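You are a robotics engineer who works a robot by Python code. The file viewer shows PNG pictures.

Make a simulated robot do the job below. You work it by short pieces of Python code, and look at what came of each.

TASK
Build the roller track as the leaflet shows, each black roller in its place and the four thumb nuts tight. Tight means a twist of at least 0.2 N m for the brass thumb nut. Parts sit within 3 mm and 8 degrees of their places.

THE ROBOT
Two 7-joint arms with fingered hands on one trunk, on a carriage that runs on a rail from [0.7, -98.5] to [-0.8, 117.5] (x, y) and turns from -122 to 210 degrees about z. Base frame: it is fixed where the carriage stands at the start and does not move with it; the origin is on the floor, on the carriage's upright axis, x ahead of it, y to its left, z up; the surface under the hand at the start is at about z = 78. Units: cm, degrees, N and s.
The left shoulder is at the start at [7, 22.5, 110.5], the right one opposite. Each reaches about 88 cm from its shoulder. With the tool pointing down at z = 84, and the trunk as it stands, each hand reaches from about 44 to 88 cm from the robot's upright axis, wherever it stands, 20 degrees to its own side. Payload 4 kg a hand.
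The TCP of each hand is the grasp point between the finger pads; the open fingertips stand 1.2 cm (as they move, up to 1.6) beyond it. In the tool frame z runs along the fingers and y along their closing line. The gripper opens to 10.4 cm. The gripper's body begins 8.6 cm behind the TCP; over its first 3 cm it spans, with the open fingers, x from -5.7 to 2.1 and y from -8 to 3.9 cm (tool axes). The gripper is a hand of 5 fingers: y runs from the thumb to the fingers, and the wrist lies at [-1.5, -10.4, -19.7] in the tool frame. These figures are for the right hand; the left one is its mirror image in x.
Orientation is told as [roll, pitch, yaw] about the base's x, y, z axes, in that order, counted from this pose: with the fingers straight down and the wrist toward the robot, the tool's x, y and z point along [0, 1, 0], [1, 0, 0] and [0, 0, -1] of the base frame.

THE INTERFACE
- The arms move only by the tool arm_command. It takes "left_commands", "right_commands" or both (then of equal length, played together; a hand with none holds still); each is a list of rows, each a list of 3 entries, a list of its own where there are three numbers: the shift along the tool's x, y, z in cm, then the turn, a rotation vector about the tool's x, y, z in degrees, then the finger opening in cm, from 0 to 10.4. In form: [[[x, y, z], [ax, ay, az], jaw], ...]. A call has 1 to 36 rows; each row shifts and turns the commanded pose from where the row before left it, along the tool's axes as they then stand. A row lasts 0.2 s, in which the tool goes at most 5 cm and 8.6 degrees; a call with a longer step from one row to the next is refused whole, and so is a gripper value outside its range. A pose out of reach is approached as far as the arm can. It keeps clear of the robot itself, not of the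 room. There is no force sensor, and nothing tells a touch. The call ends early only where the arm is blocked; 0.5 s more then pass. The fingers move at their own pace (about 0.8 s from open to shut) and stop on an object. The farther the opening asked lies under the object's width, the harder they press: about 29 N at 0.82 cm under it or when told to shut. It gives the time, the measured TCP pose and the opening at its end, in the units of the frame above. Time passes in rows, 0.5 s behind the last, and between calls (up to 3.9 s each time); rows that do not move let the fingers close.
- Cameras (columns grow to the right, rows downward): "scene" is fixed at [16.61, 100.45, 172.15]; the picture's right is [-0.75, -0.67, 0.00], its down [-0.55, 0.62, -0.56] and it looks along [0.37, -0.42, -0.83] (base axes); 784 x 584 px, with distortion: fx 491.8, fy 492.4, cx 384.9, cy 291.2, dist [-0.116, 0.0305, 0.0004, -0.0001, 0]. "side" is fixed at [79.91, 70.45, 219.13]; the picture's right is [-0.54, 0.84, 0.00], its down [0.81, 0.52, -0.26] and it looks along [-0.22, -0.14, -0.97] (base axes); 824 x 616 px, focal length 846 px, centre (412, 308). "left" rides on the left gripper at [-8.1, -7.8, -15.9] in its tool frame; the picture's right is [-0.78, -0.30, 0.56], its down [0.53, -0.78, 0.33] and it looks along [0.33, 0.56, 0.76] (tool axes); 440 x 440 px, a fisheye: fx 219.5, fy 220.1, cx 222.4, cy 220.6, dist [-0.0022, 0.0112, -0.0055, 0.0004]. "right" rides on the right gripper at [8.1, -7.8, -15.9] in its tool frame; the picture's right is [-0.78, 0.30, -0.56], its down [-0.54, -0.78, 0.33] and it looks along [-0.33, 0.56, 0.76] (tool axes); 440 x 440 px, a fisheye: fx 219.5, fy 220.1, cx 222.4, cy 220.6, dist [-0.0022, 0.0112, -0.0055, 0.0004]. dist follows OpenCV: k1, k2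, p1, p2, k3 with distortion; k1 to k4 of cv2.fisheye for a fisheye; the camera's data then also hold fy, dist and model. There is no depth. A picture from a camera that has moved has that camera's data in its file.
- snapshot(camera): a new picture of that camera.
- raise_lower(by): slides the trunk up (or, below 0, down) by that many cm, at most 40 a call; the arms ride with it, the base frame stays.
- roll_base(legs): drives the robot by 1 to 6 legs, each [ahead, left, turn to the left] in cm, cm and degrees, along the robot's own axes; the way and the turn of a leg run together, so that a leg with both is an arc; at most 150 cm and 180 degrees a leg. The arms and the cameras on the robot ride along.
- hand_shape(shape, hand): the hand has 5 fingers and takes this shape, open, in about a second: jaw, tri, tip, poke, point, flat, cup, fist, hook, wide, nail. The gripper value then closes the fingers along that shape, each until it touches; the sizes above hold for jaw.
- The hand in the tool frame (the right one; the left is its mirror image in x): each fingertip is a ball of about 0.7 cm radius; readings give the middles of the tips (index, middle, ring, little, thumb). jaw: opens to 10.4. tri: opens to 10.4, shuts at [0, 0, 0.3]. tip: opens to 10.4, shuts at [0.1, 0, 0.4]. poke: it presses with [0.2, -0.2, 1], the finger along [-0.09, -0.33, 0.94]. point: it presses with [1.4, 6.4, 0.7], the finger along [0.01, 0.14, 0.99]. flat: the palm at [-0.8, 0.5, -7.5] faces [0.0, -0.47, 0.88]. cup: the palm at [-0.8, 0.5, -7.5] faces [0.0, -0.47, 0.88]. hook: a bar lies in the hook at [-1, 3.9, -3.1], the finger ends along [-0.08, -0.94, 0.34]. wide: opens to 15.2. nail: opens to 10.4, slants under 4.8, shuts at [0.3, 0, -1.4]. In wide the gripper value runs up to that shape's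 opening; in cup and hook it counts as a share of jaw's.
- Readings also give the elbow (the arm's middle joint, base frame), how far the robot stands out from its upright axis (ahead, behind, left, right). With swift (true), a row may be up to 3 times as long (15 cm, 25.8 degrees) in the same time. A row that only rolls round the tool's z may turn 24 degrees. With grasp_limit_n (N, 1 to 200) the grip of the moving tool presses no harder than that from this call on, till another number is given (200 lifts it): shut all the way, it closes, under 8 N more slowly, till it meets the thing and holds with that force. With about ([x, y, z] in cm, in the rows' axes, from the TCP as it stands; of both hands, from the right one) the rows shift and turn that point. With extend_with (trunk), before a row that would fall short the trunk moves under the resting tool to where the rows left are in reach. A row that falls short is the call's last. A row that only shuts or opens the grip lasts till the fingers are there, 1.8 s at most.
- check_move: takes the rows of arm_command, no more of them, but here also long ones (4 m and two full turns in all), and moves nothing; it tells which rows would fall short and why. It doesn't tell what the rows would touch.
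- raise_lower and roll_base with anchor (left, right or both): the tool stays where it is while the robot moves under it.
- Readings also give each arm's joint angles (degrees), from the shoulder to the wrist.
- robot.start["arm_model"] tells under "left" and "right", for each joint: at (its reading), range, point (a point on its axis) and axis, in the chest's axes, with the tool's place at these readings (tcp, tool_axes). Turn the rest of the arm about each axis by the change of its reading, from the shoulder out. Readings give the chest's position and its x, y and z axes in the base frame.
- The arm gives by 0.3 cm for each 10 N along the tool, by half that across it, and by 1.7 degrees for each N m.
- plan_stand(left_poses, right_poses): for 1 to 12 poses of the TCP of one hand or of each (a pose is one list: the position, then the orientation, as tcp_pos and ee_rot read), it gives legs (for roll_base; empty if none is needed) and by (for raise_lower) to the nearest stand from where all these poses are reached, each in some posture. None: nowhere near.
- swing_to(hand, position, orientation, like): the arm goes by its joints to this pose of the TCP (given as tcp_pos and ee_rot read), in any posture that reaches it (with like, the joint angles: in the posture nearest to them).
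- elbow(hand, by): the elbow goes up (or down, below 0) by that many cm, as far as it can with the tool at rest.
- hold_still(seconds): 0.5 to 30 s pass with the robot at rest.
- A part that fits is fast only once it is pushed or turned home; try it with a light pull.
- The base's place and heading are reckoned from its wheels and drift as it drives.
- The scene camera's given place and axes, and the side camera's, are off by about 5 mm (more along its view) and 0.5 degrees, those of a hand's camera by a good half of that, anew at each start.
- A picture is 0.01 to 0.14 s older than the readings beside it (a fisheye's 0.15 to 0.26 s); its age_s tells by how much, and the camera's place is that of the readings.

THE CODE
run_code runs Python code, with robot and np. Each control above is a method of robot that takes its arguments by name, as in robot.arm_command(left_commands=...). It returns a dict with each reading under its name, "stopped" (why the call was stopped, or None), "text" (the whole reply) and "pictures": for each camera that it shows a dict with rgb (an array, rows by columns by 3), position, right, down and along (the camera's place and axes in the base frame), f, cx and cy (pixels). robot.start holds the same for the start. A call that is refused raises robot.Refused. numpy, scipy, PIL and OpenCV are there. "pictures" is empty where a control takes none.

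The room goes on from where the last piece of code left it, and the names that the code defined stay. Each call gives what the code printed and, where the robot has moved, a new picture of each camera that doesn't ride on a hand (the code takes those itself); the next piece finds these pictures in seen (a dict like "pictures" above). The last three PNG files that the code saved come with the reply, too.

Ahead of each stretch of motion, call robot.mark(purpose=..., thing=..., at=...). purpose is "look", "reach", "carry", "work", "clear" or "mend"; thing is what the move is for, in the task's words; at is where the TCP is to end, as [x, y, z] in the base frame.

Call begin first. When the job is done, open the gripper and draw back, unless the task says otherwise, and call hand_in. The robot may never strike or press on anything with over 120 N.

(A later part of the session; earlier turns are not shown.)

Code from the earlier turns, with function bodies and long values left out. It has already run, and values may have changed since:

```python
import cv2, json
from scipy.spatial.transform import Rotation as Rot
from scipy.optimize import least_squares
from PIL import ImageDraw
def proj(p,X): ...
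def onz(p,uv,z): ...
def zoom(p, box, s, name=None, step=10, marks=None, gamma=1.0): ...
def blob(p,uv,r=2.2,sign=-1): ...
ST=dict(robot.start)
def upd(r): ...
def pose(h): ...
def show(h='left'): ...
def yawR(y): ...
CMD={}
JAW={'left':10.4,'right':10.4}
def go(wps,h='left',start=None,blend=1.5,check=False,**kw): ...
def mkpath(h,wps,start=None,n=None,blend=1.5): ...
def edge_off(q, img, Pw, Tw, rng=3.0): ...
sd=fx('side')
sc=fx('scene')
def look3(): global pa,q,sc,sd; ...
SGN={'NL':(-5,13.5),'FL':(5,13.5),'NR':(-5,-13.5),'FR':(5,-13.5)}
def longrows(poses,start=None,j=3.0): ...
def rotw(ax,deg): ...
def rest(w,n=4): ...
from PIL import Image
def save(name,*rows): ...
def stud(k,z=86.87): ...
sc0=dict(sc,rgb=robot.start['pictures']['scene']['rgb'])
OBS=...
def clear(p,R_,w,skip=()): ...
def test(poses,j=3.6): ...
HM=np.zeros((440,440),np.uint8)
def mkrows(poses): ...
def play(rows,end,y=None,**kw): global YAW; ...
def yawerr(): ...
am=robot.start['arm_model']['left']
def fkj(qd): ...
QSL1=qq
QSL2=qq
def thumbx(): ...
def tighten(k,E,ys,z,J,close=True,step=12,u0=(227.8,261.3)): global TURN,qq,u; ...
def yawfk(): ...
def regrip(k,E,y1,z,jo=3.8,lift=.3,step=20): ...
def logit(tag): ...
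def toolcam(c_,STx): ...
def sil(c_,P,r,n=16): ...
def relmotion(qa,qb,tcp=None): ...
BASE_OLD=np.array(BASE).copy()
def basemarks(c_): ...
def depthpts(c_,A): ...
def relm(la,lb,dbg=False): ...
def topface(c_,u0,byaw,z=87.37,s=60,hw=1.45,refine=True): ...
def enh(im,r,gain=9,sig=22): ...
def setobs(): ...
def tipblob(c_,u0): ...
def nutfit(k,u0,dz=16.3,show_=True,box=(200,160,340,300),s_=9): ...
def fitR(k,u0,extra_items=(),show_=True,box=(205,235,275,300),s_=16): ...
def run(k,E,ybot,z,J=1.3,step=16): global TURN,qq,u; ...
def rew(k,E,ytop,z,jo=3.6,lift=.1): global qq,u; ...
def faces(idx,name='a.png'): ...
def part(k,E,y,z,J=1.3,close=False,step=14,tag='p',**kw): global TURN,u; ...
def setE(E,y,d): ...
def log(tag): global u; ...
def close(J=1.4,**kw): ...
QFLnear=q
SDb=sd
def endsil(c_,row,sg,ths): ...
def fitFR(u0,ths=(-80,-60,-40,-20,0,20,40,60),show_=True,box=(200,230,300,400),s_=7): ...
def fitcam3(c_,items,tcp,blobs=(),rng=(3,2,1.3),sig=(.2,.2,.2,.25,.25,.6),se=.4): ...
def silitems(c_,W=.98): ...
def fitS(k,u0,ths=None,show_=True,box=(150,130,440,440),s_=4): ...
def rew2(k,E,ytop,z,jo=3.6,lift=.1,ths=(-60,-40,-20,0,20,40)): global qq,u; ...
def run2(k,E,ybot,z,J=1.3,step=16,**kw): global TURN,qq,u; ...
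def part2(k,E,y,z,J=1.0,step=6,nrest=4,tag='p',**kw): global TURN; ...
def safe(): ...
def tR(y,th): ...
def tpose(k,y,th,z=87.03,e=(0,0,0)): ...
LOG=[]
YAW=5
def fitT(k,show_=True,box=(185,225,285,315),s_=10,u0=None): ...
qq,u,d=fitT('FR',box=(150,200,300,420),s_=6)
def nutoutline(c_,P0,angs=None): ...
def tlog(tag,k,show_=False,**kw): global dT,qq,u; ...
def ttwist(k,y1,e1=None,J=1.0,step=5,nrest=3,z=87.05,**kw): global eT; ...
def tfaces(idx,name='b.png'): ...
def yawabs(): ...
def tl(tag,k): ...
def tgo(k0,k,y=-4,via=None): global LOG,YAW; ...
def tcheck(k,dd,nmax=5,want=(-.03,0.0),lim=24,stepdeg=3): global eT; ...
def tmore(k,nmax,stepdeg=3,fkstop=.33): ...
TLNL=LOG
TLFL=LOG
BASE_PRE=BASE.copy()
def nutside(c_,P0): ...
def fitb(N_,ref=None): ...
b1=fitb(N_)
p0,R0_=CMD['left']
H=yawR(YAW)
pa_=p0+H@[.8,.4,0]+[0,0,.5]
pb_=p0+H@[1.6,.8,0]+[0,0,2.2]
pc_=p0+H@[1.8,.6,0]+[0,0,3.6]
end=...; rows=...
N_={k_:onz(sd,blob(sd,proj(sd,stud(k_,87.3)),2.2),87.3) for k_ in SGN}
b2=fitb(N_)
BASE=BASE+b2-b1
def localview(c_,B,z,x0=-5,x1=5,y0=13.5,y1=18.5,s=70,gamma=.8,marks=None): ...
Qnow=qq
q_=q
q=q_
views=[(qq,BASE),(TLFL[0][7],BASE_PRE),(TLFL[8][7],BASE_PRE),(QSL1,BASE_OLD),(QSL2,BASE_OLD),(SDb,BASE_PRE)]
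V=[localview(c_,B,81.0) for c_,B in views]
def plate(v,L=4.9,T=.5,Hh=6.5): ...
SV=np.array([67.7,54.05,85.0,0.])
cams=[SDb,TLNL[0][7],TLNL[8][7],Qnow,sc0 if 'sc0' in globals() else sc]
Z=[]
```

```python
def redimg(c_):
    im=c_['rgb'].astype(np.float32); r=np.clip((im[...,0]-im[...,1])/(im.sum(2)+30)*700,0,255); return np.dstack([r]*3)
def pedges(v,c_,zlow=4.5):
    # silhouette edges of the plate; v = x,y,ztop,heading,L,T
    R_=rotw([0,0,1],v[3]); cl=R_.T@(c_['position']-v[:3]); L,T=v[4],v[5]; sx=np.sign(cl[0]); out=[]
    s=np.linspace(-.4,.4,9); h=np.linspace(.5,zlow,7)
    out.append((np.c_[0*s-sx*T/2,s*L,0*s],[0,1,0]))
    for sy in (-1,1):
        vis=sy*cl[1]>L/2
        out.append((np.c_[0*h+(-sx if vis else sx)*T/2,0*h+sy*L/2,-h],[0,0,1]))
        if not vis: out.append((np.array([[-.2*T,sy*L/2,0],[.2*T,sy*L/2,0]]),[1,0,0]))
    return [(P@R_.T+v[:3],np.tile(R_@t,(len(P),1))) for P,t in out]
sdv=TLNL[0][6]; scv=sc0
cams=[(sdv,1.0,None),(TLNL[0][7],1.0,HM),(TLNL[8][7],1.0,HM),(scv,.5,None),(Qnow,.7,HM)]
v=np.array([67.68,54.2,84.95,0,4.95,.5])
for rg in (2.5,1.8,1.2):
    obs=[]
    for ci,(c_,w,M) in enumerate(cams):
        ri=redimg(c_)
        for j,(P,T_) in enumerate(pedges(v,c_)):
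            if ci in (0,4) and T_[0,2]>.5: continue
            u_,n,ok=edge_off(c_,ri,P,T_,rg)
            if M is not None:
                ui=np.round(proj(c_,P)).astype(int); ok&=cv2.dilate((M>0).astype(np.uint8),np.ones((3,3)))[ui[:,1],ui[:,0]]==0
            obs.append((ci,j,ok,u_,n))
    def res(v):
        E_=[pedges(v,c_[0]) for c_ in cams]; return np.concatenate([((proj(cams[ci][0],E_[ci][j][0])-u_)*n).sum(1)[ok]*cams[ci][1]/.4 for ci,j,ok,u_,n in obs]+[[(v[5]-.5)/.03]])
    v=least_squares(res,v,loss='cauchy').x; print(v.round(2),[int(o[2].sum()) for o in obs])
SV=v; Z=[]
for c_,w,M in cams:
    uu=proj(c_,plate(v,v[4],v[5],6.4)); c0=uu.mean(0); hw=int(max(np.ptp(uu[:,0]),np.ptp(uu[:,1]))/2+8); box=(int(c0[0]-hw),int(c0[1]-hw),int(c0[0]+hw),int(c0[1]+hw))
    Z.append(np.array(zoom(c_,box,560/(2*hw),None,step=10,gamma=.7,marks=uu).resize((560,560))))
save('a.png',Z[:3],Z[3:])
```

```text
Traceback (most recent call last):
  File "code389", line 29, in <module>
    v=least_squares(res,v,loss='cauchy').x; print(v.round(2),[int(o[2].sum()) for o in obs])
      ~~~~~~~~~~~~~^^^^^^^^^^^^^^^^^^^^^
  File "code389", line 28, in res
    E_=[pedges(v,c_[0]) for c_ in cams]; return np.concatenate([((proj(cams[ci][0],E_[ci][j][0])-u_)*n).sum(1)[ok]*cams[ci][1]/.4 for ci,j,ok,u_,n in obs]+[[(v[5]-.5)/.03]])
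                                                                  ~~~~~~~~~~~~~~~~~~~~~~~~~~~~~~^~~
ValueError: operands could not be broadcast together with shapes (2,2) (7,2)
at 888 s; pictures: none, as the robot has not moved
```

```python
def punit(v,c_,zlow=4.5):
    R_=rotw([0,0,1],v[3]); cl=R_.T@(c_['position']-v[:3]); sx=np.sign(cl[0]); out=[]; s=np.linspace(-.4,.4,9); h=np.linspace(.5,zlow,7)
    out.append((np.c_[0*s-sx/2,s,0*s],[0,1,0]))
    for sy in (-1,1):
        vis=sy*cl[1]>v[4]/2
        out.append((np.c_[0*h+(-sx if vis else sx)/2,0*h+sy/2,-h],[0,0,1]))
        if not vis: out.append((np.array([[-.15,sy/2,0],[.15,sy/2,0]]),[1,0,0]))
    return out
def pw(v,U): return (U*[v[5],v[4],1])@rotw([0,0,1],v[3]).T+v[:3]
v=np.array([67.68,54.2,84.95,0,4.95,.5])
for rg in (2.5,1.8,1.2):
    obs=[]
    for ci,(c_,w,M) in enumerate(cams):
        ri=redimg(c_)
        for U,t in punit(v,c_):
            if ci in (0,4) and t[2]>.5: continue
            P=pw(v,U); u_,n,ok=edge_off(c_,ri,P,np.tile(rotw([0,0,1],v[3])@t,(len(P),1)),rg)
            if M is not None:
                ui=np.round(proj(c_,P)).astype(int); ok&=cv2.dilate((M>0).astype(np.uint8),np.ones((3,3)))[ui[:,1],ui[:,0]]==0
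            if ok.any(): obs.append((ci,U[ok],u_[ok],n[ok]))
    res=lambda v:np.concatenate([((proj(cams[ci][0],pw(v,U))-u_)*n).sum(1)*cams[ci][1]/.4 for ci,U,u_,n in obs]+[[(v[5]-.5)/.03]])
    v=least_squares(res,v,loss='cauchy').x; print(v.round(2),[(o[0],len(o[1])) for o in obs])
SV=v; Z=[]
for c_,w,M in cams:
    uu=proj(c_,plate(v,v[4],v[5],6.4)); c0=uu.mean(0); hw=int(max(np.ptp(uu[:,0]),np.ptp(uu[:,1]))/2+8); box=(int(c0[0]-hw),int(c0[1]-hw),int(c0[0]+hw),int(c0[1]+hw))
    Z.append(np.array(zoom(c_,box,560/(2*hw),None,step=10,gamma=.7,marks=uu).resize((560,560))))
save('a.png',Z[:3],Z[3:])
```

```text
[67.58 54.17 84.98  0.4   4.76  0.4 ] [(0, 9), (0, 2), (1, 9), (1, 5), (1, 2), (2, 5), (3, 9), (3, 7), (3, 2), (3, 7)]
[67.57 54.17 84.99  0.54  4.76  0.37] [(0, 9), (0, 2), (1, 9), (1, 5), (1, 2), (3, 9), (3, 7), (3, 2), (3, 7)]
[67.57 54.17 84.99  0.53  4.76  0.37] [(0, 9), (0, 2), (1, 9), (1, 5), (1, 2), (3, 9), (3, 7), (3, 2), (3, 7)]
at 888 s; pictures: a.png
```

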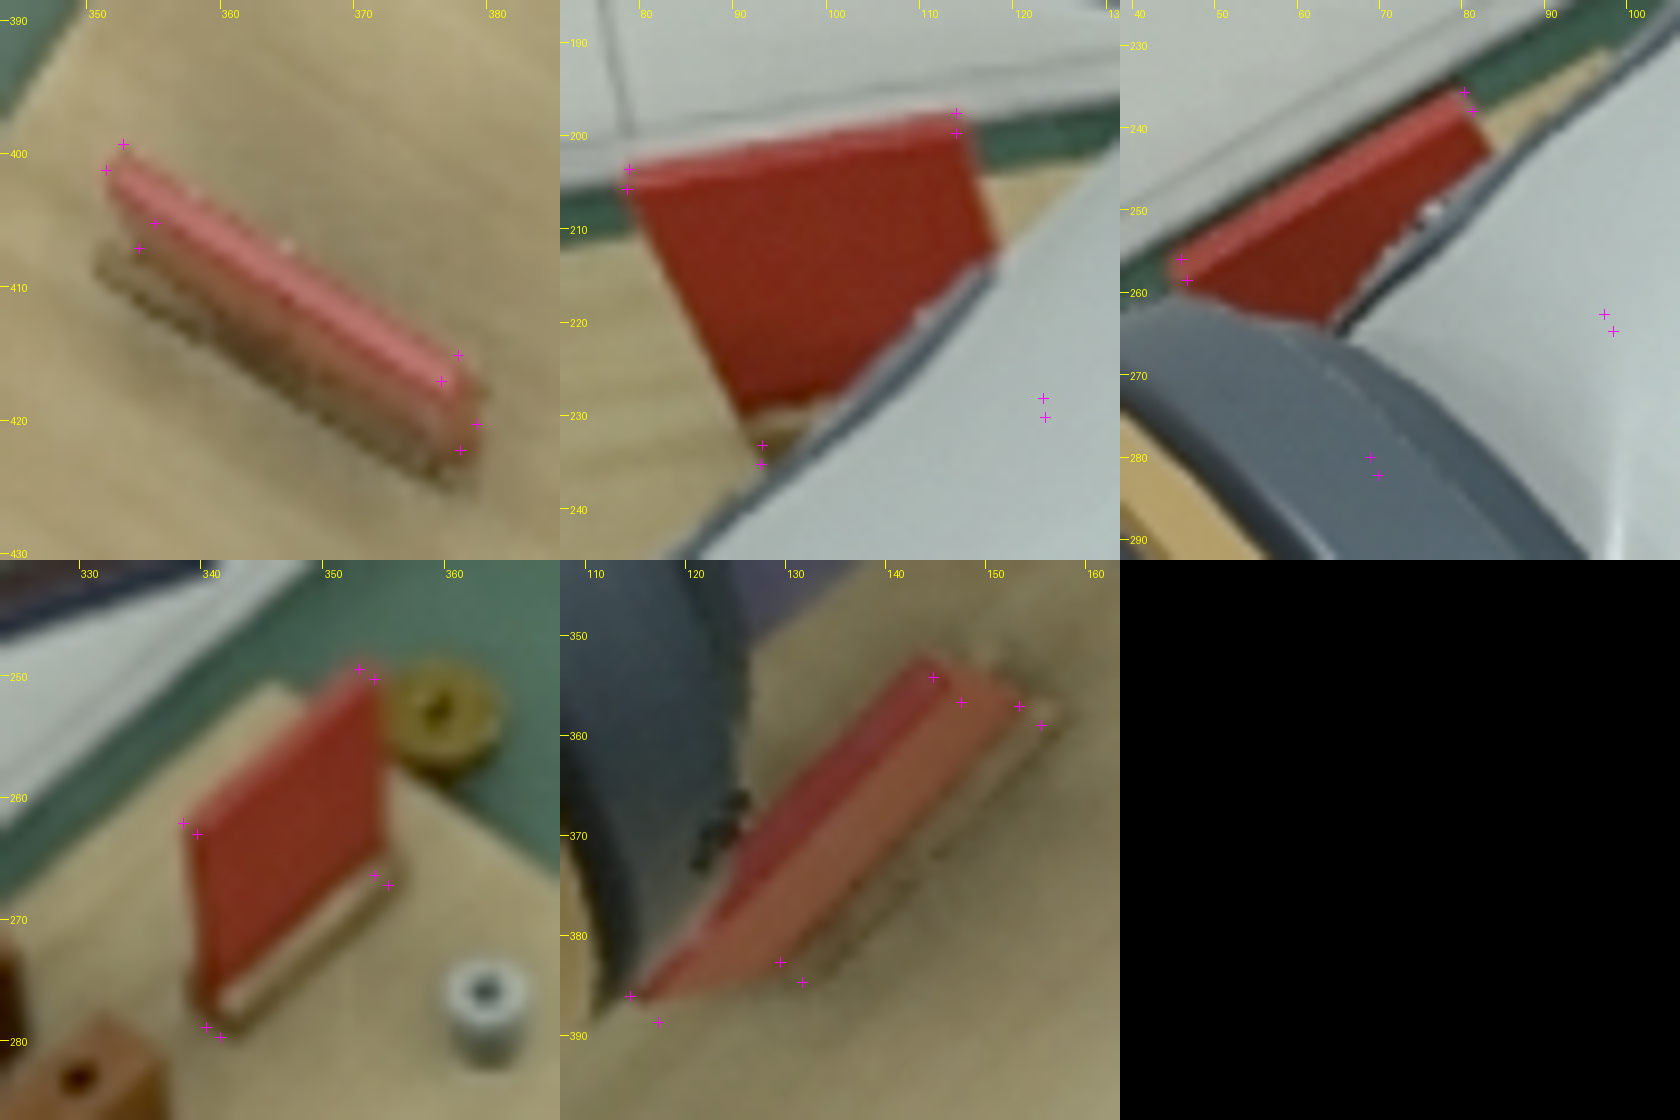

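```python
SV=np.array([67.62,54.17,85.0,0.3,4.95,.48]); OBS['stop']=([SV[0],SV[1],81.8],0,[.25,2.5,3.2])
tp=np.array([SV[0]-.05,SV[1]-.05,83.75]); p0,R0_=CMD['left']
robot.mark(purpose='reach',thing='red end stop',at=tp.tolist())
pm=np.array([65.0,51.5,92.0])
test([(pm,yawR(0.3)),(tp,yawR(.3)),(tp+[0,0,8],yawR(.3)),(np.array([62,47,92]),yawR(-50)),(np.array([58.9,43.1,90]),yawR(-96.4)),(np.array([58.9,43.1,84.8]),yawR(-96.4))])
W=[(p0+[-.5,3,1.2],tR(-28,33),3.6,2.0),(pm,yawR(.3),3.6,2.0)]
rows,end,j=mkpath('left',W,CMD['left']); p,R_=CMD['left']; mn=[]
for r_ in rows:
    p=p+R_@r_[0]; R_=R_@Rot.from_rotvec(np.radians(r_[1])).as_matrix(); mn.append(clear(p+[0,0,.4],R_,3.6)[0])
print(mn, clear(pm,yawR(0),10.4))
go(W,start=CMD['left'])
r=upd(robot.hand_shape(shape='tri',hand='left')); JAW['left']=10.4
W=[(tp+[0,0,6],.3,3.0,1.0),(tp+[0,0,3.2],.3,3.0,.9)]; W+=rest(W[-1],9)
go(W,start=CMD['left']); YAW=.3
look3(); zoom(q,(120,150,380,400),4,'a.png',step=20,gamma=.7,marks=proj(q,plate(SV,SV[4],SV[5],6.45)))
```

```text
left hand would fall short: row 1, 2, 3, 4 (row 1: joint 5, 7 at its end (1 is at the shoulder); short by 3.1 cm and 18.0 degrees; another posture of the arm reaches the last pose; with extend_with the robot looks for a place from which the rows are in reach)

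[('FL', 2.78), ('FL', 3.9), ('FL', 4.82), ('FL', 5.25), ('FL', 6.01), ('stop', 6.45), ('stop', 6.11), ('stop', 6.17), ('stop', 6.25)] [('stop', 6.51), ('leaflet', 7.97)]
rows 9 err [ 0.57 -2.86  0.47] [-12.78   3.08 -11.74]
t 893.0 stopped None pos [65.57, 48.64, 92.47] rot [-13.0, 1.8, -11.7] w 3.36 q [28.7, 6.3, 19.9, 98.2, -163.5, 95.7, 172.6] elbow [30.65, 52.33, 93.58] chest [-0.24, 33.04, 122.51]
  tips [[0.03, 2.53, 0.39], [0.75, -0.31, -4.72], [2.47, -0.78, -5.47], [3.67, -0.83, -6.17], [0.02, -2.59, 0.24]]
rows 12 err [ 0.58 -4.49 -0.29] [-12.78   3.08 -11.74]
t 896.5 stopped None pos [68.15, 49.63, 86.66] rot [-13.0, 1.8, -11.7] w 2.85 q [26.9, 9.5, 17.8, 87.8, -160.0, 84.4, 171.5] elbow [30.16, 54.68, 93.74] chest [-0.23, 33.04, 122.53]
  tips [[-0.86, 2.26, 0.4], [0.93, 2.23, 0.41], [2.47, -0.78, -5.47], [3.67, -0.83, -6.17], [-0.03, -2.22, 0.31]]
at 897 s; pictures: scene, side, a.png
```

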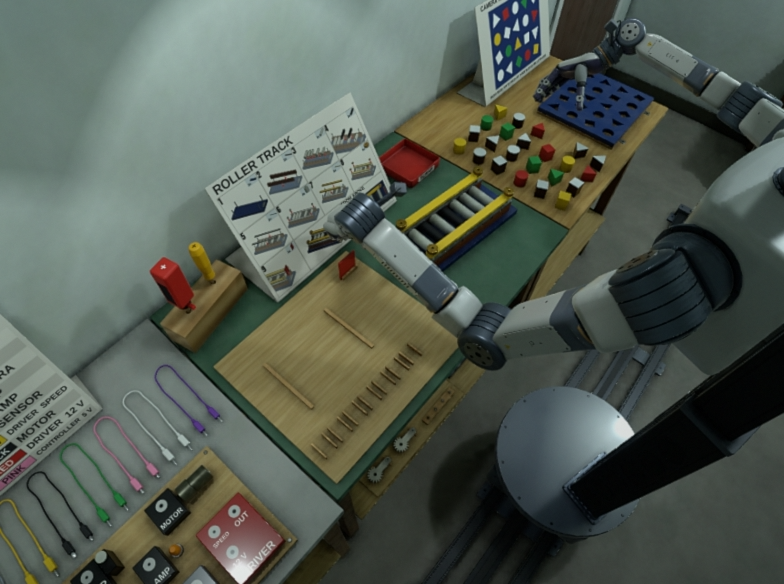

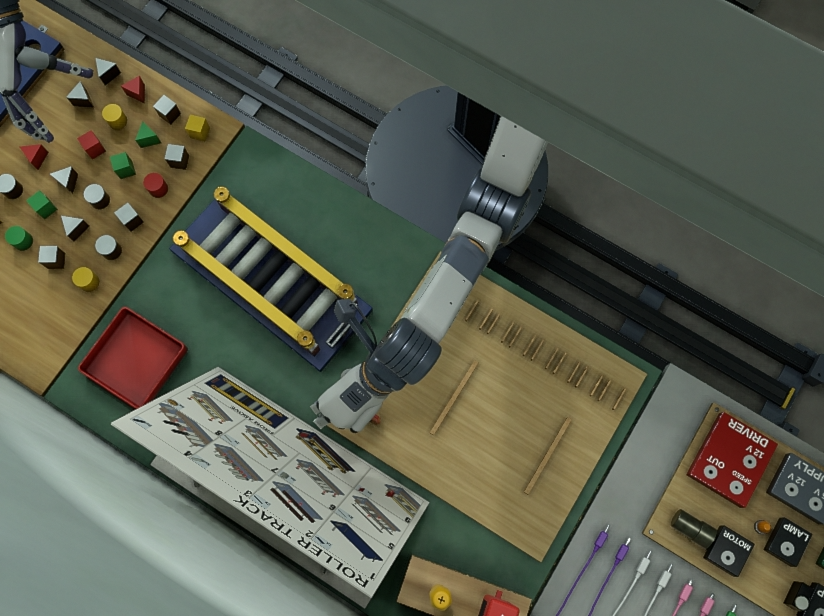

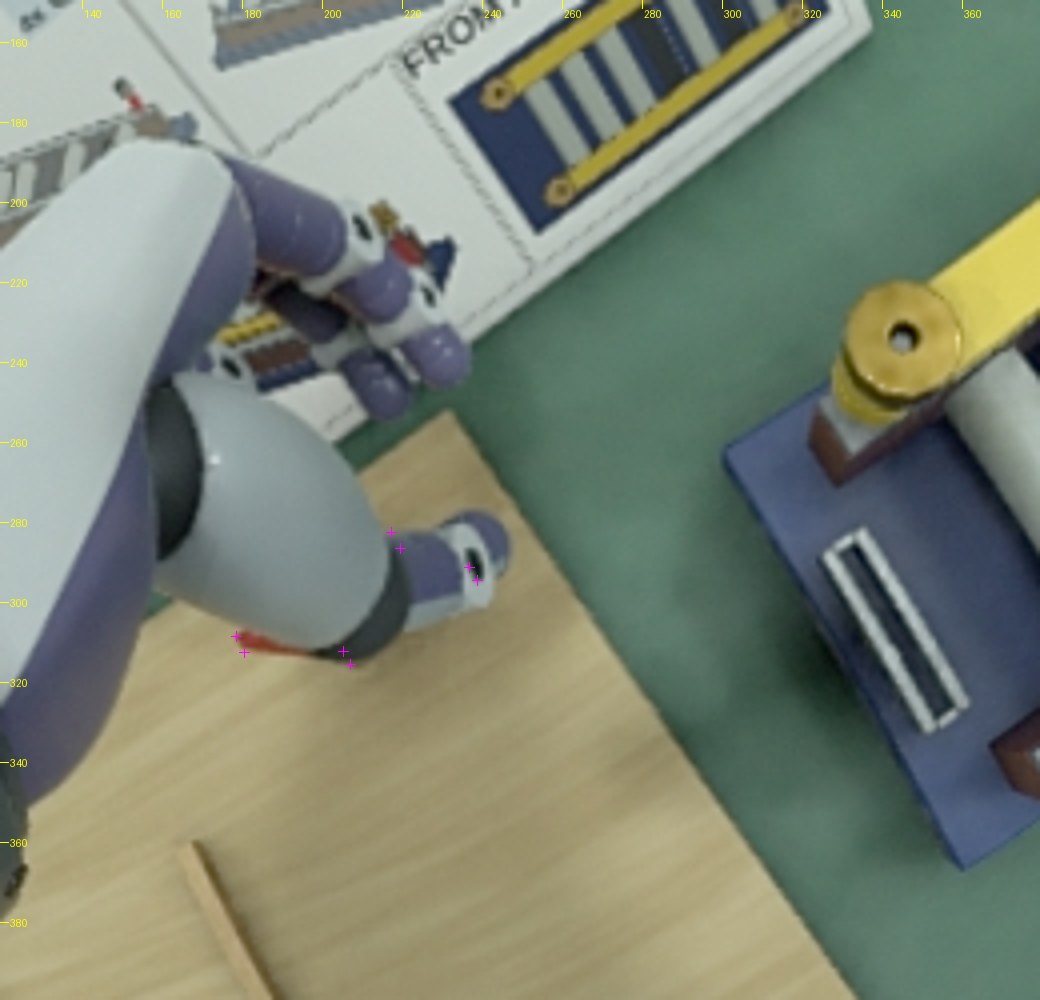

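```python
print([ (l[1],l[3]['left_joint angles']) for l in TLFL[::2]])
print(ST['chest position'],ST['chest axes'],ST['left_joint angles'])
CMD['left']=pose('left'); CMD['left']=(CMD['left'][0]-[0,0,.35],CMD['left'][1])
cp=np.array(ST['chest position']); cA=np.array(ST['chest axes'],float).T
def fkw(qd):
    p,R_=fkj(qd); return cp+cA@p,cA@R_
def jpts(qd):
    out=[]
    for n in (3,5):
        p=np.array(am['point'][n],float)
        for i in range(n-1,-1,-1):
            Rj=Rot.from_rotvec(np.radians(qd[i]-am['at'][i])*np.array(am['axis'][i],float)/np.linalg.norm(am['axis'][i])).as_matrix(); p=np.array(am['point'][i])+Rj@(p-np.array(am['point'][i]))
        out.append(cp+cA@p)
    return out
def ikw(p,R_,q0,w=.02):
    q0=np.array(q0,float)
    f=lambda x:np.r_[fkw(x)[0]-p,np.degrees(Rot.from_matrix(fkw(x)[1]@R_.T).as_rotvec())*.3,(x-q0)*w*.1]
    return least_squares(f,q0,bounds=np.array(am['range']).T+[[-1],[1]]).x
qn=np.array(ST['left_joint angles']); print(fkw(qn)[0])
Rc=pose('left')[1]; qN=[77.9,52.4,-108.4,84.9,46.6,-36.9,63.6]
for ps in ([66,50,92],[62,50,95],[58,50,97],[56,52,100]):
    qa=ikw(np.array(ps,float),Rc,qn)
    for pe in ([67.6,54.1,92],[63,54,95]):
        qb=ikw(np.array(pe,float),yawR(.3),qN); out=[]
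        for s in np.linspace(0,1,21):
            qi=qa+(qb-qa)*s; p,R_=fkw(qi); out.append((clear(p,R_,3.0)[0],p.round(0),jpts(qi)[0].round(0)))
        i=np.argmin([o[0][1] for o in out]); P=np.array([o[1] for o in out])
        print(ps,pe,'min',out[i][0],'at',out[i][1],'box',P.min(0),P.max(0))
print(qa.round(0),qb.round(0))
```

```text
[(0, [64.7, 60.5, -95.4, 94.0, 33.6, -11.6, 104.4]), (-4, [73.6, 59.1, -107.0, 91.3, 40.9, -5.1, 99.7]), (-12, [89.1, 52.9, -130.7, 85.4, 44.1, 10.0, 102.6]), (-20, [93.9, 47.6, -140.4, 79.3, 38.3, 21.8, 110.0]), (-24, [94.3, 45.8, -141.9, 76.1, 33.7, 26.8, 113.9]), (-27, [93.9, 45.0, -141.8, 73.8, 28.7, 30.0, 117.2]), (-33, [91.7, 43.4, -140.1, 68.4, 22.8, 36.6, 120.0]), (-36, [90.8, 45.9, -130.6, 63.9, 5.3, 43.2, 132.5])]
[-0.23, 33.04, 122.53] [[0.9661, -0.2583, -0.0001], [0.2583, 0.9661, 0.0], [0.0, 0.0, 1.0]] [26.9, 9.5, 17.8, 87.8, -160.0, 84.4, 171.5]
[68.14 49.48 86.72]
[66, 50, 92] [67.6, 54.1, 92] min ('stop', 5.76) at [66. 50. 92.] box [61. 19. 92.] [ 74.  54. 125.]
[66, 50, 92] [63, 54, 95] min ('stop', 5.76) at [66. 50. 92.] box [59. 21. 92.] [ 71.  54. 129.]
[62, 50, 95] [67.6, 54.1, 92] min ('stop', 6.12) at [68. 54. 92.] box [55. 18. 92.] [ 73.  54. 126.]
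[62, 50, 95] [63, 54, 95] min ('stop', 9.09) at [63. 54. 95.] box [53. 19. 95.] [ 70.  54. 129.]
[58, 50, 97] [67.6, 54.1, 92] min ('stop', 6.12) at [68. 54. 92.] box [50. 17. 92.] [ 72.  54. 127.]
[58, 50, 97] [63, 54, 95] min ('stop', 9.09) at [63. 54. 95.] box [48. 18. 95.] [ 69.  54. 130.]
[56, 52, 100] [67.6, 54.1, 92] min ('stop', 6.12) at [68. 54. 92.] box [48. 17. 92.] [ 72.  54. 128.]
[56, 52, 100] [63, 54, 95] min ('stop', 9.09) at [63. 54. 95.] box [45. 19. 95.] [ 68.  54. 131.]
[  26.    6.   27.  122. -160.  116.  173.] [  90.   71. -103.  110.   50.  -59.   69.]
at 897 s; pictures: none, as the robot has not moved
```

```python
def tst(poses):
    rows=longrows(poses,start=pose('left'),j=3.0); return robot.check_move(left_commands=rows)['text'].split('left fingertips')[0].strip()[:170]
endp=[(np.array([67.6,54.1,90.]),yawR(.3)),(tp,yawR(.3)),(tp+[0,0,8],yawR(.3)),(np.array([58.9,43.1,90]),yawR(-96.4)),(np.array([58.9,43.1,84.8]),yawR(-96.4))]
pc0=pose('left')[0]
for vias in ([( (65,46,93),(-36,45)),((64,46,93),(0,45))],[((65,50,93),(-10,45))],[((65,50,93),(-10,60))],[((64,52,94),(-36,45)),((64,52,94),(0,45))],[((64,52,94),(-36,60)),((64,52,94),(5,55))],[((67,42,92),(-36,45)),((65,42,92),(5,45))],[((62,52,94),(-20,70)),((62,52,94),(20,50))]):
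    Ps=[(pc0+[0,0,3],Rc)]+[(np.array(p,float),tR(*a)) for p,a in vias]+endp
    print(vias,tst(Ps))
r=robot.check_move(left_commands=longrows([(pc0+[0,0,3],Rc)],start=pose('left'))); print(r.keys(), r['text'])
```

```text
[((65, 46, 93), (-36, 45)), ((64, 46, 93), (0, 45))] left hand would fall short: row 4, 5, 6, 7 (row 4: joint 5, 7 at its end (1 is at the shoulder); short by 6.1 cm and 31.0 degrees; another posture of the arm reaches the 
[((65, 50, 93), (-10, 45))] left hand would fall short: row 3, 4, 5, 6 (row 3: joint 5, 7 at its end (1 is at the shoulder); short by 2.2 cm and 18.0 degrees; another posture of the arm reaches the 
[((65, 50, 93), (-10, 60))] left hand would fall short: row 3, 4, 5, 6 (row 3: joint 5, 7 at its end (1 is at the shoulder); short by 1.7 cm and 19.0 degrees; another posture of the arm reaches the 
[((64, 52, 94), (-36, 45)), ((64, 52, 94), (0, 45))] left hand would fall short: row 4, 5, 6, 7 (row 4: joint 5, 7 at its end (1 is at the shoulder); short by 2.8 cm and 23.0 degrees; another posture of the arm reaches the 
[((64, 52, 94), (-36, 60)), ((64, 52, 94), (5, 55))] left hand would fall short: row 4, 5, 6, 7 (row 4: joint 5, 7 at its end (1 is at the shoulder); short by 2.7 cm and 27.0 degrees; another posture of the arm reaches the 
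[((67, 42, 92), (-36, 45)), ((65, 42, 92), (5, 45))] left hand would fall short: row 3, 4, 5, 6, 7 (row 3: the arm would meet the robot's body; short by 0.3 cm and 7.0 degrees; another posture of the arm reaches the last po
[((62, 52, 94), (-20, 70)), ((62, 52, 94), (20, 50))] left hand would fall short: row 3, 4, 5, 6, 7 (row 3: the arm would meet the robot's body; short by 0.1 cm and 9.0 degrees; another posture of the arm reaches the last po
dict_keys(['stopped', 'text', 'every row is in reach', 'left fingertips at the last pose, as now bent (base frame)', 'pictures']) every row is in reach
left fingertips at the last pose, as now bent (base frame): [[70.2, 48.4, 89.4], [70.5, 50.0, 89.0], [68.4, 53.4, 94.5], [68.5, 54.6, 94.9], [65.9, 50.0, 89.5]]
at 897 s; pictures: scene, side
```

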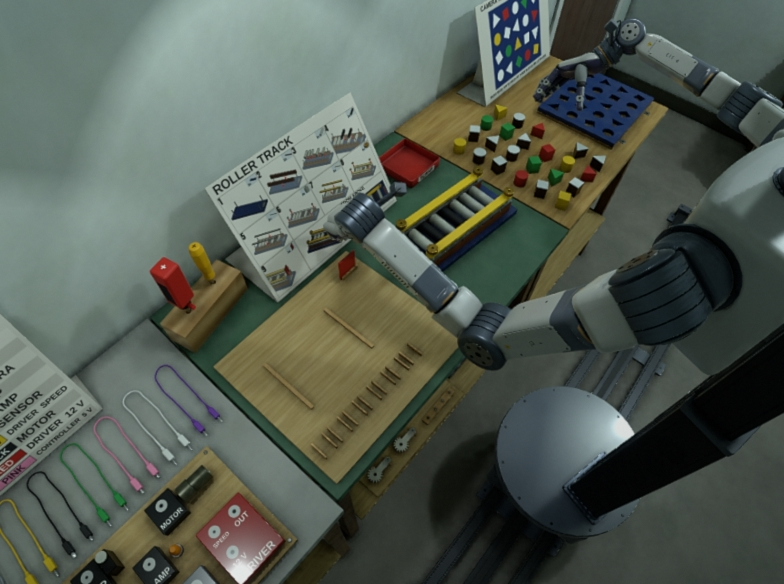

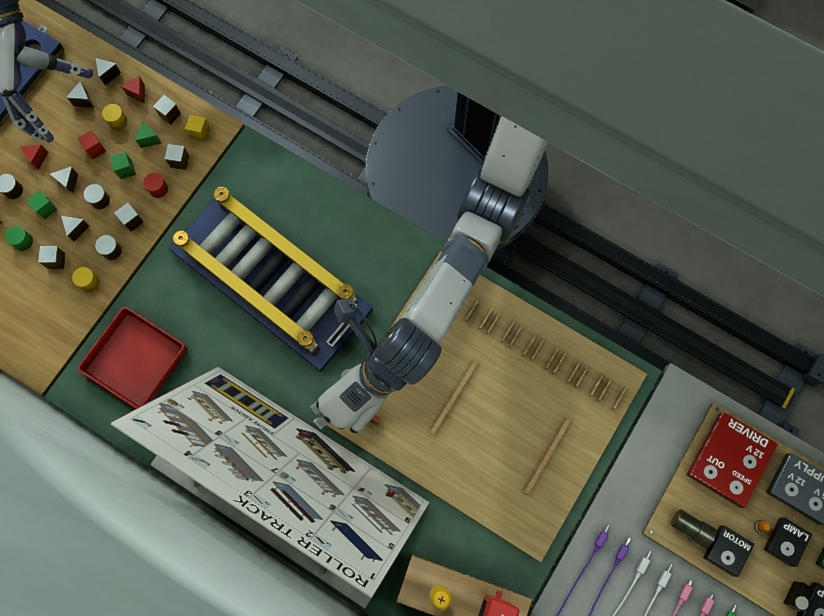

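```python
RG=np.array(am['range'])
def jac(qd):
    p,R_=fkw(qd); J=[]
    for i in range(7):
        d=np.zeros(7); d[i]=.01; p2,R2=fkw(qd+d); J.append(np.r_[p2-p,np.degrees(Rot.from_matrix(R2@R_.T).as_rotvec())*.3]/.01)
    return np.array(J).T
def toward(qd,p,R_,n=4):
    for i in range(n):
        p1,R1=fkw(qd); qd=qd+np.linalg.pinv(jac(qd),1e-4)@np.r_[p-p1,np.degrees(Rot.from_matrix(R_@R1.T).as_rotvec())*.3]
    return qd
def follow(qd,p,R_,n=20):
    p0,R0_=fkw(qd); rv=Rot.from_matrix(R_@R0_.T).as_rotvec()
    for s in np.arange(1,n+1)/n: qd=toward(qd,p0+(p-p0)*s,Rot.from_rotvec(rv*s).as_matrix()@R0_,2)
    return qd
def swivel(qd,ztop=117):
    p,R_=fkw(qd); out=[qd]; prev=None
    for i in range(150):
        nv=np.linalg.svd(jac(qd))[2][-1]
        if prev is None: nv*=np.sign(jpts(qd+nv)[0][2]-jpts(qd)[0][2])
        else: nv*=np.sign(nv@prev)
        prev=nv; qd=toward(qd+4*nv,p,R_,2); out.append(qd)
        if jpts(qd)[0][2]>ztop or (qd<RG[:,0]).any() or (qd>RG[:,1]).any(): break
    return np.array(out)
for y,th in ((-36,45),(-20,45),(-10,45),(0,45),(-20,30),(-10,60),(-40,20)):
    qa=follow(qn,np.array([65,48,92.]),tR(y,th)); S=swivel(qa)
    print((y,th),qa.round(0),'elbow',jpts(qa)[0].round(0),'->',S[-1].round(0),jpts(S[-1])[0].round(0),'min|q6| %.0f'%abs(S[:,5]).min())
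```

```text
(-36, 45) [  38.   15.   29.   66. -130.  105.  158.] elbow [36. 57. 98.] -> [  49.    2.   55.   66. -162.  115.  143.] [ 39.  49. 101.] min|q6| 105
(-20, 45) [  31.    9.   33.   81. -134.   99.  170.] elbow [32. 55. 95.] -> [  47.   -6.   60.   81. -165.  110.  149.] [ 36.  45. 100.] min|q6| 99
(-10, 45) [  27.    6.   35.   90. -138.   94.  176.] elbow [30. 53. 93.] -> [  28.    4.   37.   90. -140.   95.  175.] [30. 52. 94.] min|q6| 94
(0, 45) [  24.    2.   35.   97. -144.   89.  183.] elbow [28. 51. 92.] -> [  25.   -0.   37.   97. -146.   90.  181.] [28. 50. 92.] min|q6| 89
(-20, 30) [  29.   10.   26.   90. -143.   97.  169.] elbow [31. 55. 94.] -> [  40.   -5.   46.   90. -165.  105.  151.] [34. 45. 97.] min|q6| 97
(-10, 60) [  28.    5.   42.   82. -129.   95.  176.] elbow [30. 53. 94.] -> [  30.    4.   44.   82. -131.   96.  175.] [31. 52. 94.] min|q6| 95
(-40, 20) [  33.   15.   19.   83. -138.  101.  153.] elbow [34. 57. 96.] -> [ 71.  63. -84.  83. -69.  44. 167.] [ 36.  77. 117.] min|q6| 44
at 897 s; pictures: none, as the robot has not moved
```

```python
def swivel(qd,ztop=117,lim=True):
    p,R_=fkw(qd); out=[qd]; prev=None
    for i in range(200):
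        nv=np.linalg.svd(jac(qd))[2][-1]
        if prev is None: nv*=np.sign(jpts(qd+nv)[0][1]-jpts(qd)[0][1])
        else: nv*=np.sign(nv@prev)
        prev=nv; qd=toward(qd+4*nv,p,R_,2); out.append(qd)
        if jpts(qd)[0][2]>ztop: break
    return np.array(out)
for y,th in ((-50,45),(-36,45),(-20,45),(-10,45),(0,45),(-20,30),(-10,60),(-40,20),(-60,20),(-12,13),(-30,0),(-50,0)):
    qa=follow(qn,np.array([65,48,92.]),tR(y,th)); S=swivel(qa)
    print((y,th),qa.round(0),'->',S[-1].round(0),jpts(S[-1])[0].round(0),'min|q6| %.0f max q7 %.0f min q5 %.0f'%(abs(S[:,5]).min(),S[:,6].max(),S[:,4].min()))
```

```text
(-50, 45) [  46.   18.   23.   51. -129.  110.  147.] -> [  78.   50. -104.   51.  -20.   68.  135.] [ 41.  71. 117.] min|q6| 68 max q7 153 min q5 -129
(-36, 45) [  38.   15.   29.   66. -130.  105.  158.] -> [ 74.  59. -97.  66. -26.  51. 147.] [ 37.  76. 117.] min|q6| 51 max q7 167 min q5 -130
(-20, 45) [  31.    9.   33.   81. -134.   99.  170.] -> [ 70.  67. -93.  81. -35.  31. 163.] [ 34.  79. 117.] min|q6| 31 max q7 184 min q5 -134
(-10, 45) [  27.    6.   35.   90. -138.   94.  176.] -> [ 65.  71. -88.  90. -51.  20. 183.] [ 32.  80. 117.] min|q6| 20 max q7 199 min q5 -138
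(0, 45) [  24.    2.   35.   97. -144.   89.  183.] -> [ 63.  73. -87.  97. -93.  13. 230.] [ 31.  81. 117.] min|q6| 13 max q7 230 min q5 -144
(-20, 30) [  29.   10.   26.   90. -143.   97.  169.] -> [ 67.  68. -84.  90. -76.  32. 193.] [ 33.  79. 117.] min|q6| 32 max q7 196 min q5 -143
(-10, 60) [  28.    5.   42.   82. -129.   95.  176.] -> [  69.   68. -101.   82.    5.   27.  139.] [ 33.  79. 117.] min|q6| 26 max q7 188 min q5 -129
(-40, 20) [  33.   15.   19.   83. -138.  101.  153.] -> [ 71.  63. -84.  83. -69.  44. 167.] [ 36.  77. 117.] min|q6| 44 max q7 171 min q5 -138
(-60, 20) [  40.   18.   14.   70. -131.  107.  137.] -> [ 75.  56. -88.  70. -54.  58. 139.] [ 38.  74. 117.] min|q6| 58 max q7 147 min q5 -131
(-12, 13) [  26.    8.   17.  101. -160.   93.  175.] -> [  70.   66.  -84.  101. -119.   44.  232.] [ 34.  79. 117.] min|q6| 44 max q7 232 min q5 -160
(-30, 0) [  26.   13.   10.  100. -156.   93.  161.] -> [  70.   64.  -83.  100. -117.   47.  208.] [ 35.  78. 117.] min|q6| 47 max q7 208 min q5 -156
(-50, 0) [  29.   17.   10.   93. -142.   96.  143.] -> [ 71.  64. -83.  93. -94.  44. 172.] [ 35.  77. 117.] min|q6| 44 max q7 172 min q5 -142
at 897 s; pictures: none, as the robot has not moved
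```

```python
pv=np.array([65.,48,92.5]); Rv=tR(-34,52)
W=[(pose('left')[0]+[-.3,0,1.5],Rc,3.0,1.0),(pv,Rv,3.0,1.5)]
rows,end,j=mkpath('left',W,pose('left')); p,R_=pose('left'); mn=[]
for r_ in rows:
    p=p+R_@r_[0]; R_=R_@Rot.from_rotvec(np.radians(r_[1])).as_matrix(); mn.append(clear(p,R_,3.0)[0])
c=robot.check_move(left_commands=rows); print(mn,c['text'][:200])
if c['text'].startswith('every row') and min(m[1] for m in mn)>1:
    robot.mark(purpose='mend',thing='red end stop',at=pv.tolist())
    go(W,start=pose('left'))
    r=upd(robot.elbow(hand='left',by=22)); print(r['text'][:200]); show('left')
```

```text
[('stop', 2.11), ('stop', 2.78), ('stop', 3.32), ('stop', 3.87), ('stop', 4.56), ('stop', 5.36), ('stop', 6.24), ('FL', 6.56), ('FL', 6.54)] every row is in reach
left fingertips at the last pose, as now bent (base frame): [[66.4, 46.1, 92.9], [67.0, 47.0, 91.6], [67.7, 53.3, 93.9], [68.3, 54.3, 93.5], [63.0, 49.1, 92.3]]
rows 9 err [-0.07 -0.07 -0.01] [ 0.03 -0.14  0.2 ]
t 898.6 stopped None pos [64.93, 47.93, 92.49] rot [-51.9, -0.1, -33.8] w 2.85 q [37.6, 16.2, 28.8, 63.3, -123.4, 104.0, 162.4] elbow [35.62, 57.74, 98.08] chest [-0.21, 33.06, 122.45]
  tips [[-0.86, 2.26, 0.4], [0.93, 2.23, 0.41], [2.47, -0.78, -5.47], [3.67, -0.83, -6.17], [-0.03, -2.22, 0.31]]
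clock: 901.5
left_tcp_pos: [64.97, 47.96, 92.64]
left_ee_rot: [-51.8, 0.0, -33.8]
left_grip_width: 2.85
left_shape: tri
left_fingertips: [[-0.86, 2.26, 0.4], [0.93, 2.23, 0.41], [2.47, -0.78, -5.47], 
t 901.5 stopped None pos [64.97, 47.96, 92.64] rot [-51.8, 0.0, -33.8] w 2.85 q [64.9, 58.9, -84.5, 63.4, -27.0, 55.0, 149.6] elbow [36.41, 75.66, 114.52] chest [-0.13, 32.97, 122.73]
  tips [[-0.86, 2.26, 0.4], [0.93, 2.23, 0.41], [2.47, -0.78, -5.47], [3.67, -0.83, -6.17], [-0.03, -2.22, 0.31]]
at 902 s; pictures: scene, side
```

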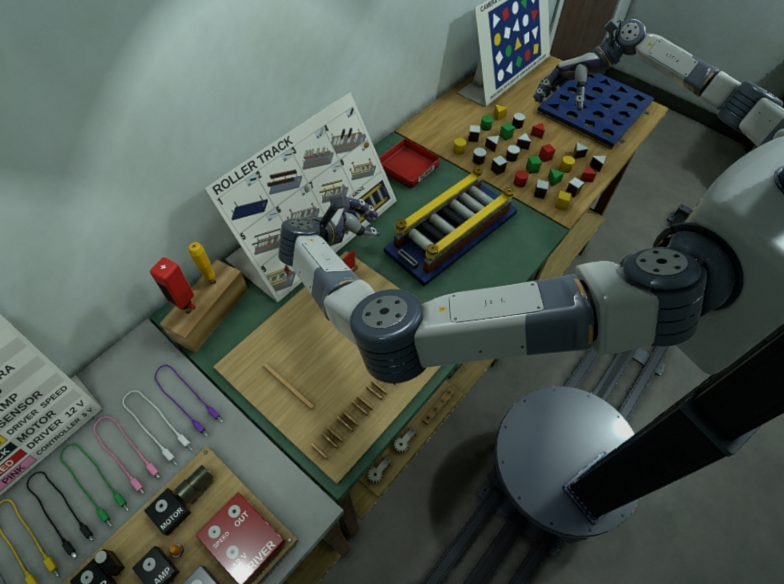

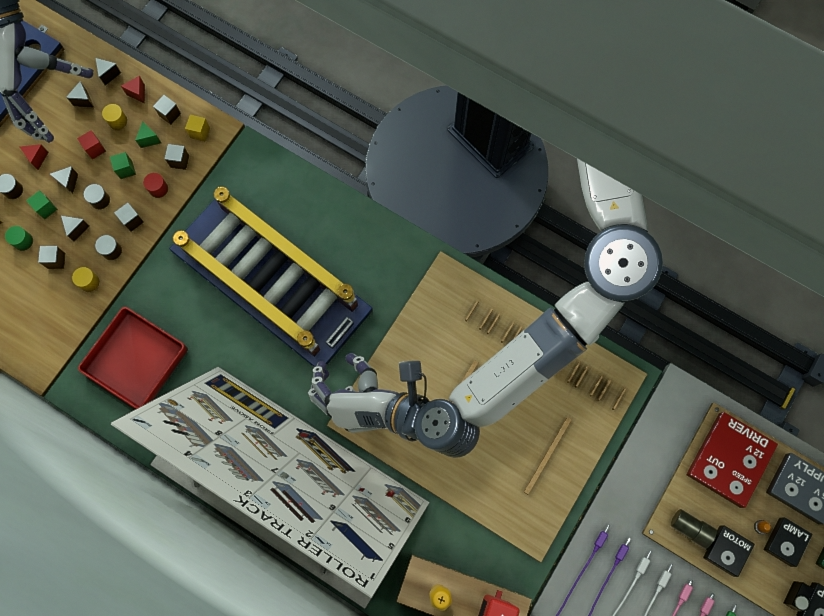

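```python
p0,R0_=pose('left'); best=[]
def plan(vias):
    W=[(np.array(p,float),tR(*a),3.0,2.0) for p,a in vias]+[(tp+[0,0,7.5],yawR(.3),3.0,2.0),(tp+[0,0,3.2],yawR(.3),3.0,1.0)]
    rows,end,j=mkpath('left',W,(p0,R0_)); return W,rows,end
for vias in ([((65,48,92.5),(5,52))],[((65,46,92),(0,50))],[((65,48,92.5),(15,55))],[((65,48,92.5),(-5,60)),((65,49,92.5),(20,50))],[((65,44,91.5),(0,47))],[((65,48,92.5),(25,55))],[((65,48,92.5),(-10,62)),((65,48,92.5),(15,60)),((65,50,92.5),(25,40))],[((65,43,91),(-10,50)),((65,44,91),(10,45))]):
    W,rows,end=plan(vias)
    more=longrows(endp[1:],start=end,j=3.0)
    if len(rows)+len(more)>36: print(vias,len(rows),'too long'); continue
    print(vias,len(rows),robot.check_move(left_commands=rows+more)['text'].split('left fingertips')[0].strip()[:150])
```

```text
[((65, 48, 92.5), (5, 52))] 18 every row is in reach
[((65, 46, 92), (0, 50))] 17 every row is in reach
[((65, 48, 92.5), (15, 55))] 20 every row is in reach
[((65, 48, 92.5), (-5, 60)), ((65, 49, 92.5), (20, 50))] 20 every row is in reach
[((65, 44, 91.5), (0, 47))] 17 every row is in reach
[((65, 48, 92.5), (25, 55))] 22 every row is in reach
[((65, 48, 92.5), (-10, 62)), ((65, 48, 92.5), (15, 60)), ((65, 50, 92.5), (25, 40))] 22 every row is in reach
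[((65, 43, 91), (-10, 50)), ((65, 44, 91), (10, 45))] 18 every row is in reach
at 902 s; pictures: scene, side
```

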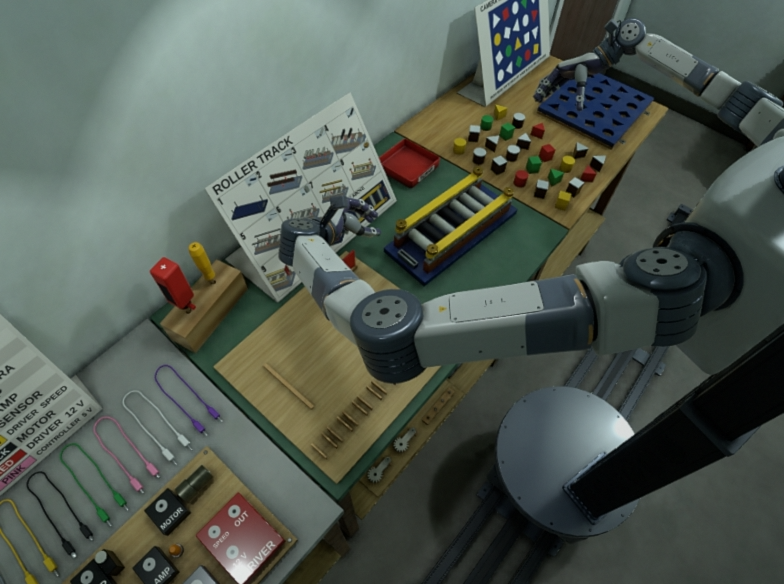

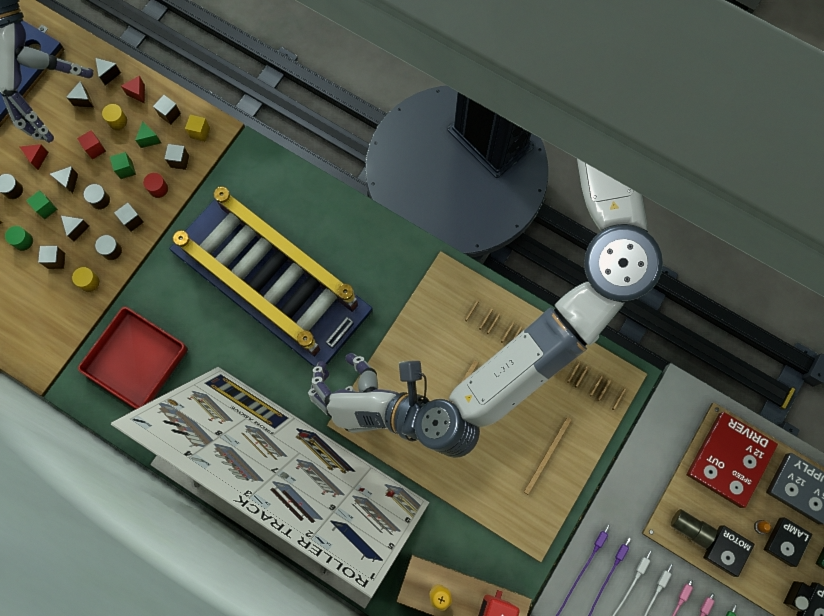

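```python
tp=np.array([SV[0]-.03,SV[1],84.1])
W,rows,end=plan([((65,46.5,92),(5,52))]); W+=rest(W[-1],9); rows,end,j=mkpath('left',W,(p0,R0_))
p,R_=p0,R0_; mn=[]
for r_ in rows:
    p=p+R_@r_[0]; R_=R_@Rot.from_rotvec(np.radians(r_[1])).as_matrix(); mn.append(clear(p,R_,3.0)[0])
c=robot.check_move(left_commands=rows+longrows(endp[1:],start=end,j=3.0)); print(mn,c['text'][:100])
if c['text'].startswith('every row') and min(m[1] for m in mn)>.8:
    robot.mark(purpose='reach',thing='red end stop',at=tp.tolist())
    go(W,start=(p0,R0_)); YAW=.3
    look3(); zoom(q,(120,150,400,400),4,'a.png',step=20,gamma=.7,marks=proj(q,plate(SV,SV[4],SV[5],6.45)))
```

```text
[('FL', 6.58), ('FL', 6.53), ('stop', 6.28), ('stop', 6.06), ('stop', 5.92), ('FL', 5.95), ('stop', 6.28), ('stop', 5.76), ('stop', 5.46), ('stop', 5.4), ('stop', 5.49), ('stop', 5.61), ('stop', 5.5), ('stop', 4.78), ('stop', 3.89), ('stop', 3.03), ('stop', 2.28), ('stop', 1.96), ('stop', 1.95), ('stop', 1.95), ('stop', 1.95)] every row is in reach
left fingertips at the last pose, as now bent (base frame): [[57.9, 41.1, 84.3
rows 21 err [-0.02 -0.04 -0.05] [-0.2 -0.  -0. ]
t 906.4 stopped None pos [67.57, 54.13, 87.25] rot [-0.2, 0.0, 0.3] w 2.85 q [100.3, 57.8, -131.1, 95.4, 48.4, -40.7, 80.5] elbow [38.2, 75.11, 124.19] chest [-0.23, 33.05, 121.9]
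  tips [[-0.86, 2.26, 0.4], [0.93, 2.23, 0.41], [2.47, -0.78, -5.47], [3.67, -0.83, -6.17], [-0.03, -2.22, 0.31]]
at 906 s; pictures: scene, side, a.png
```

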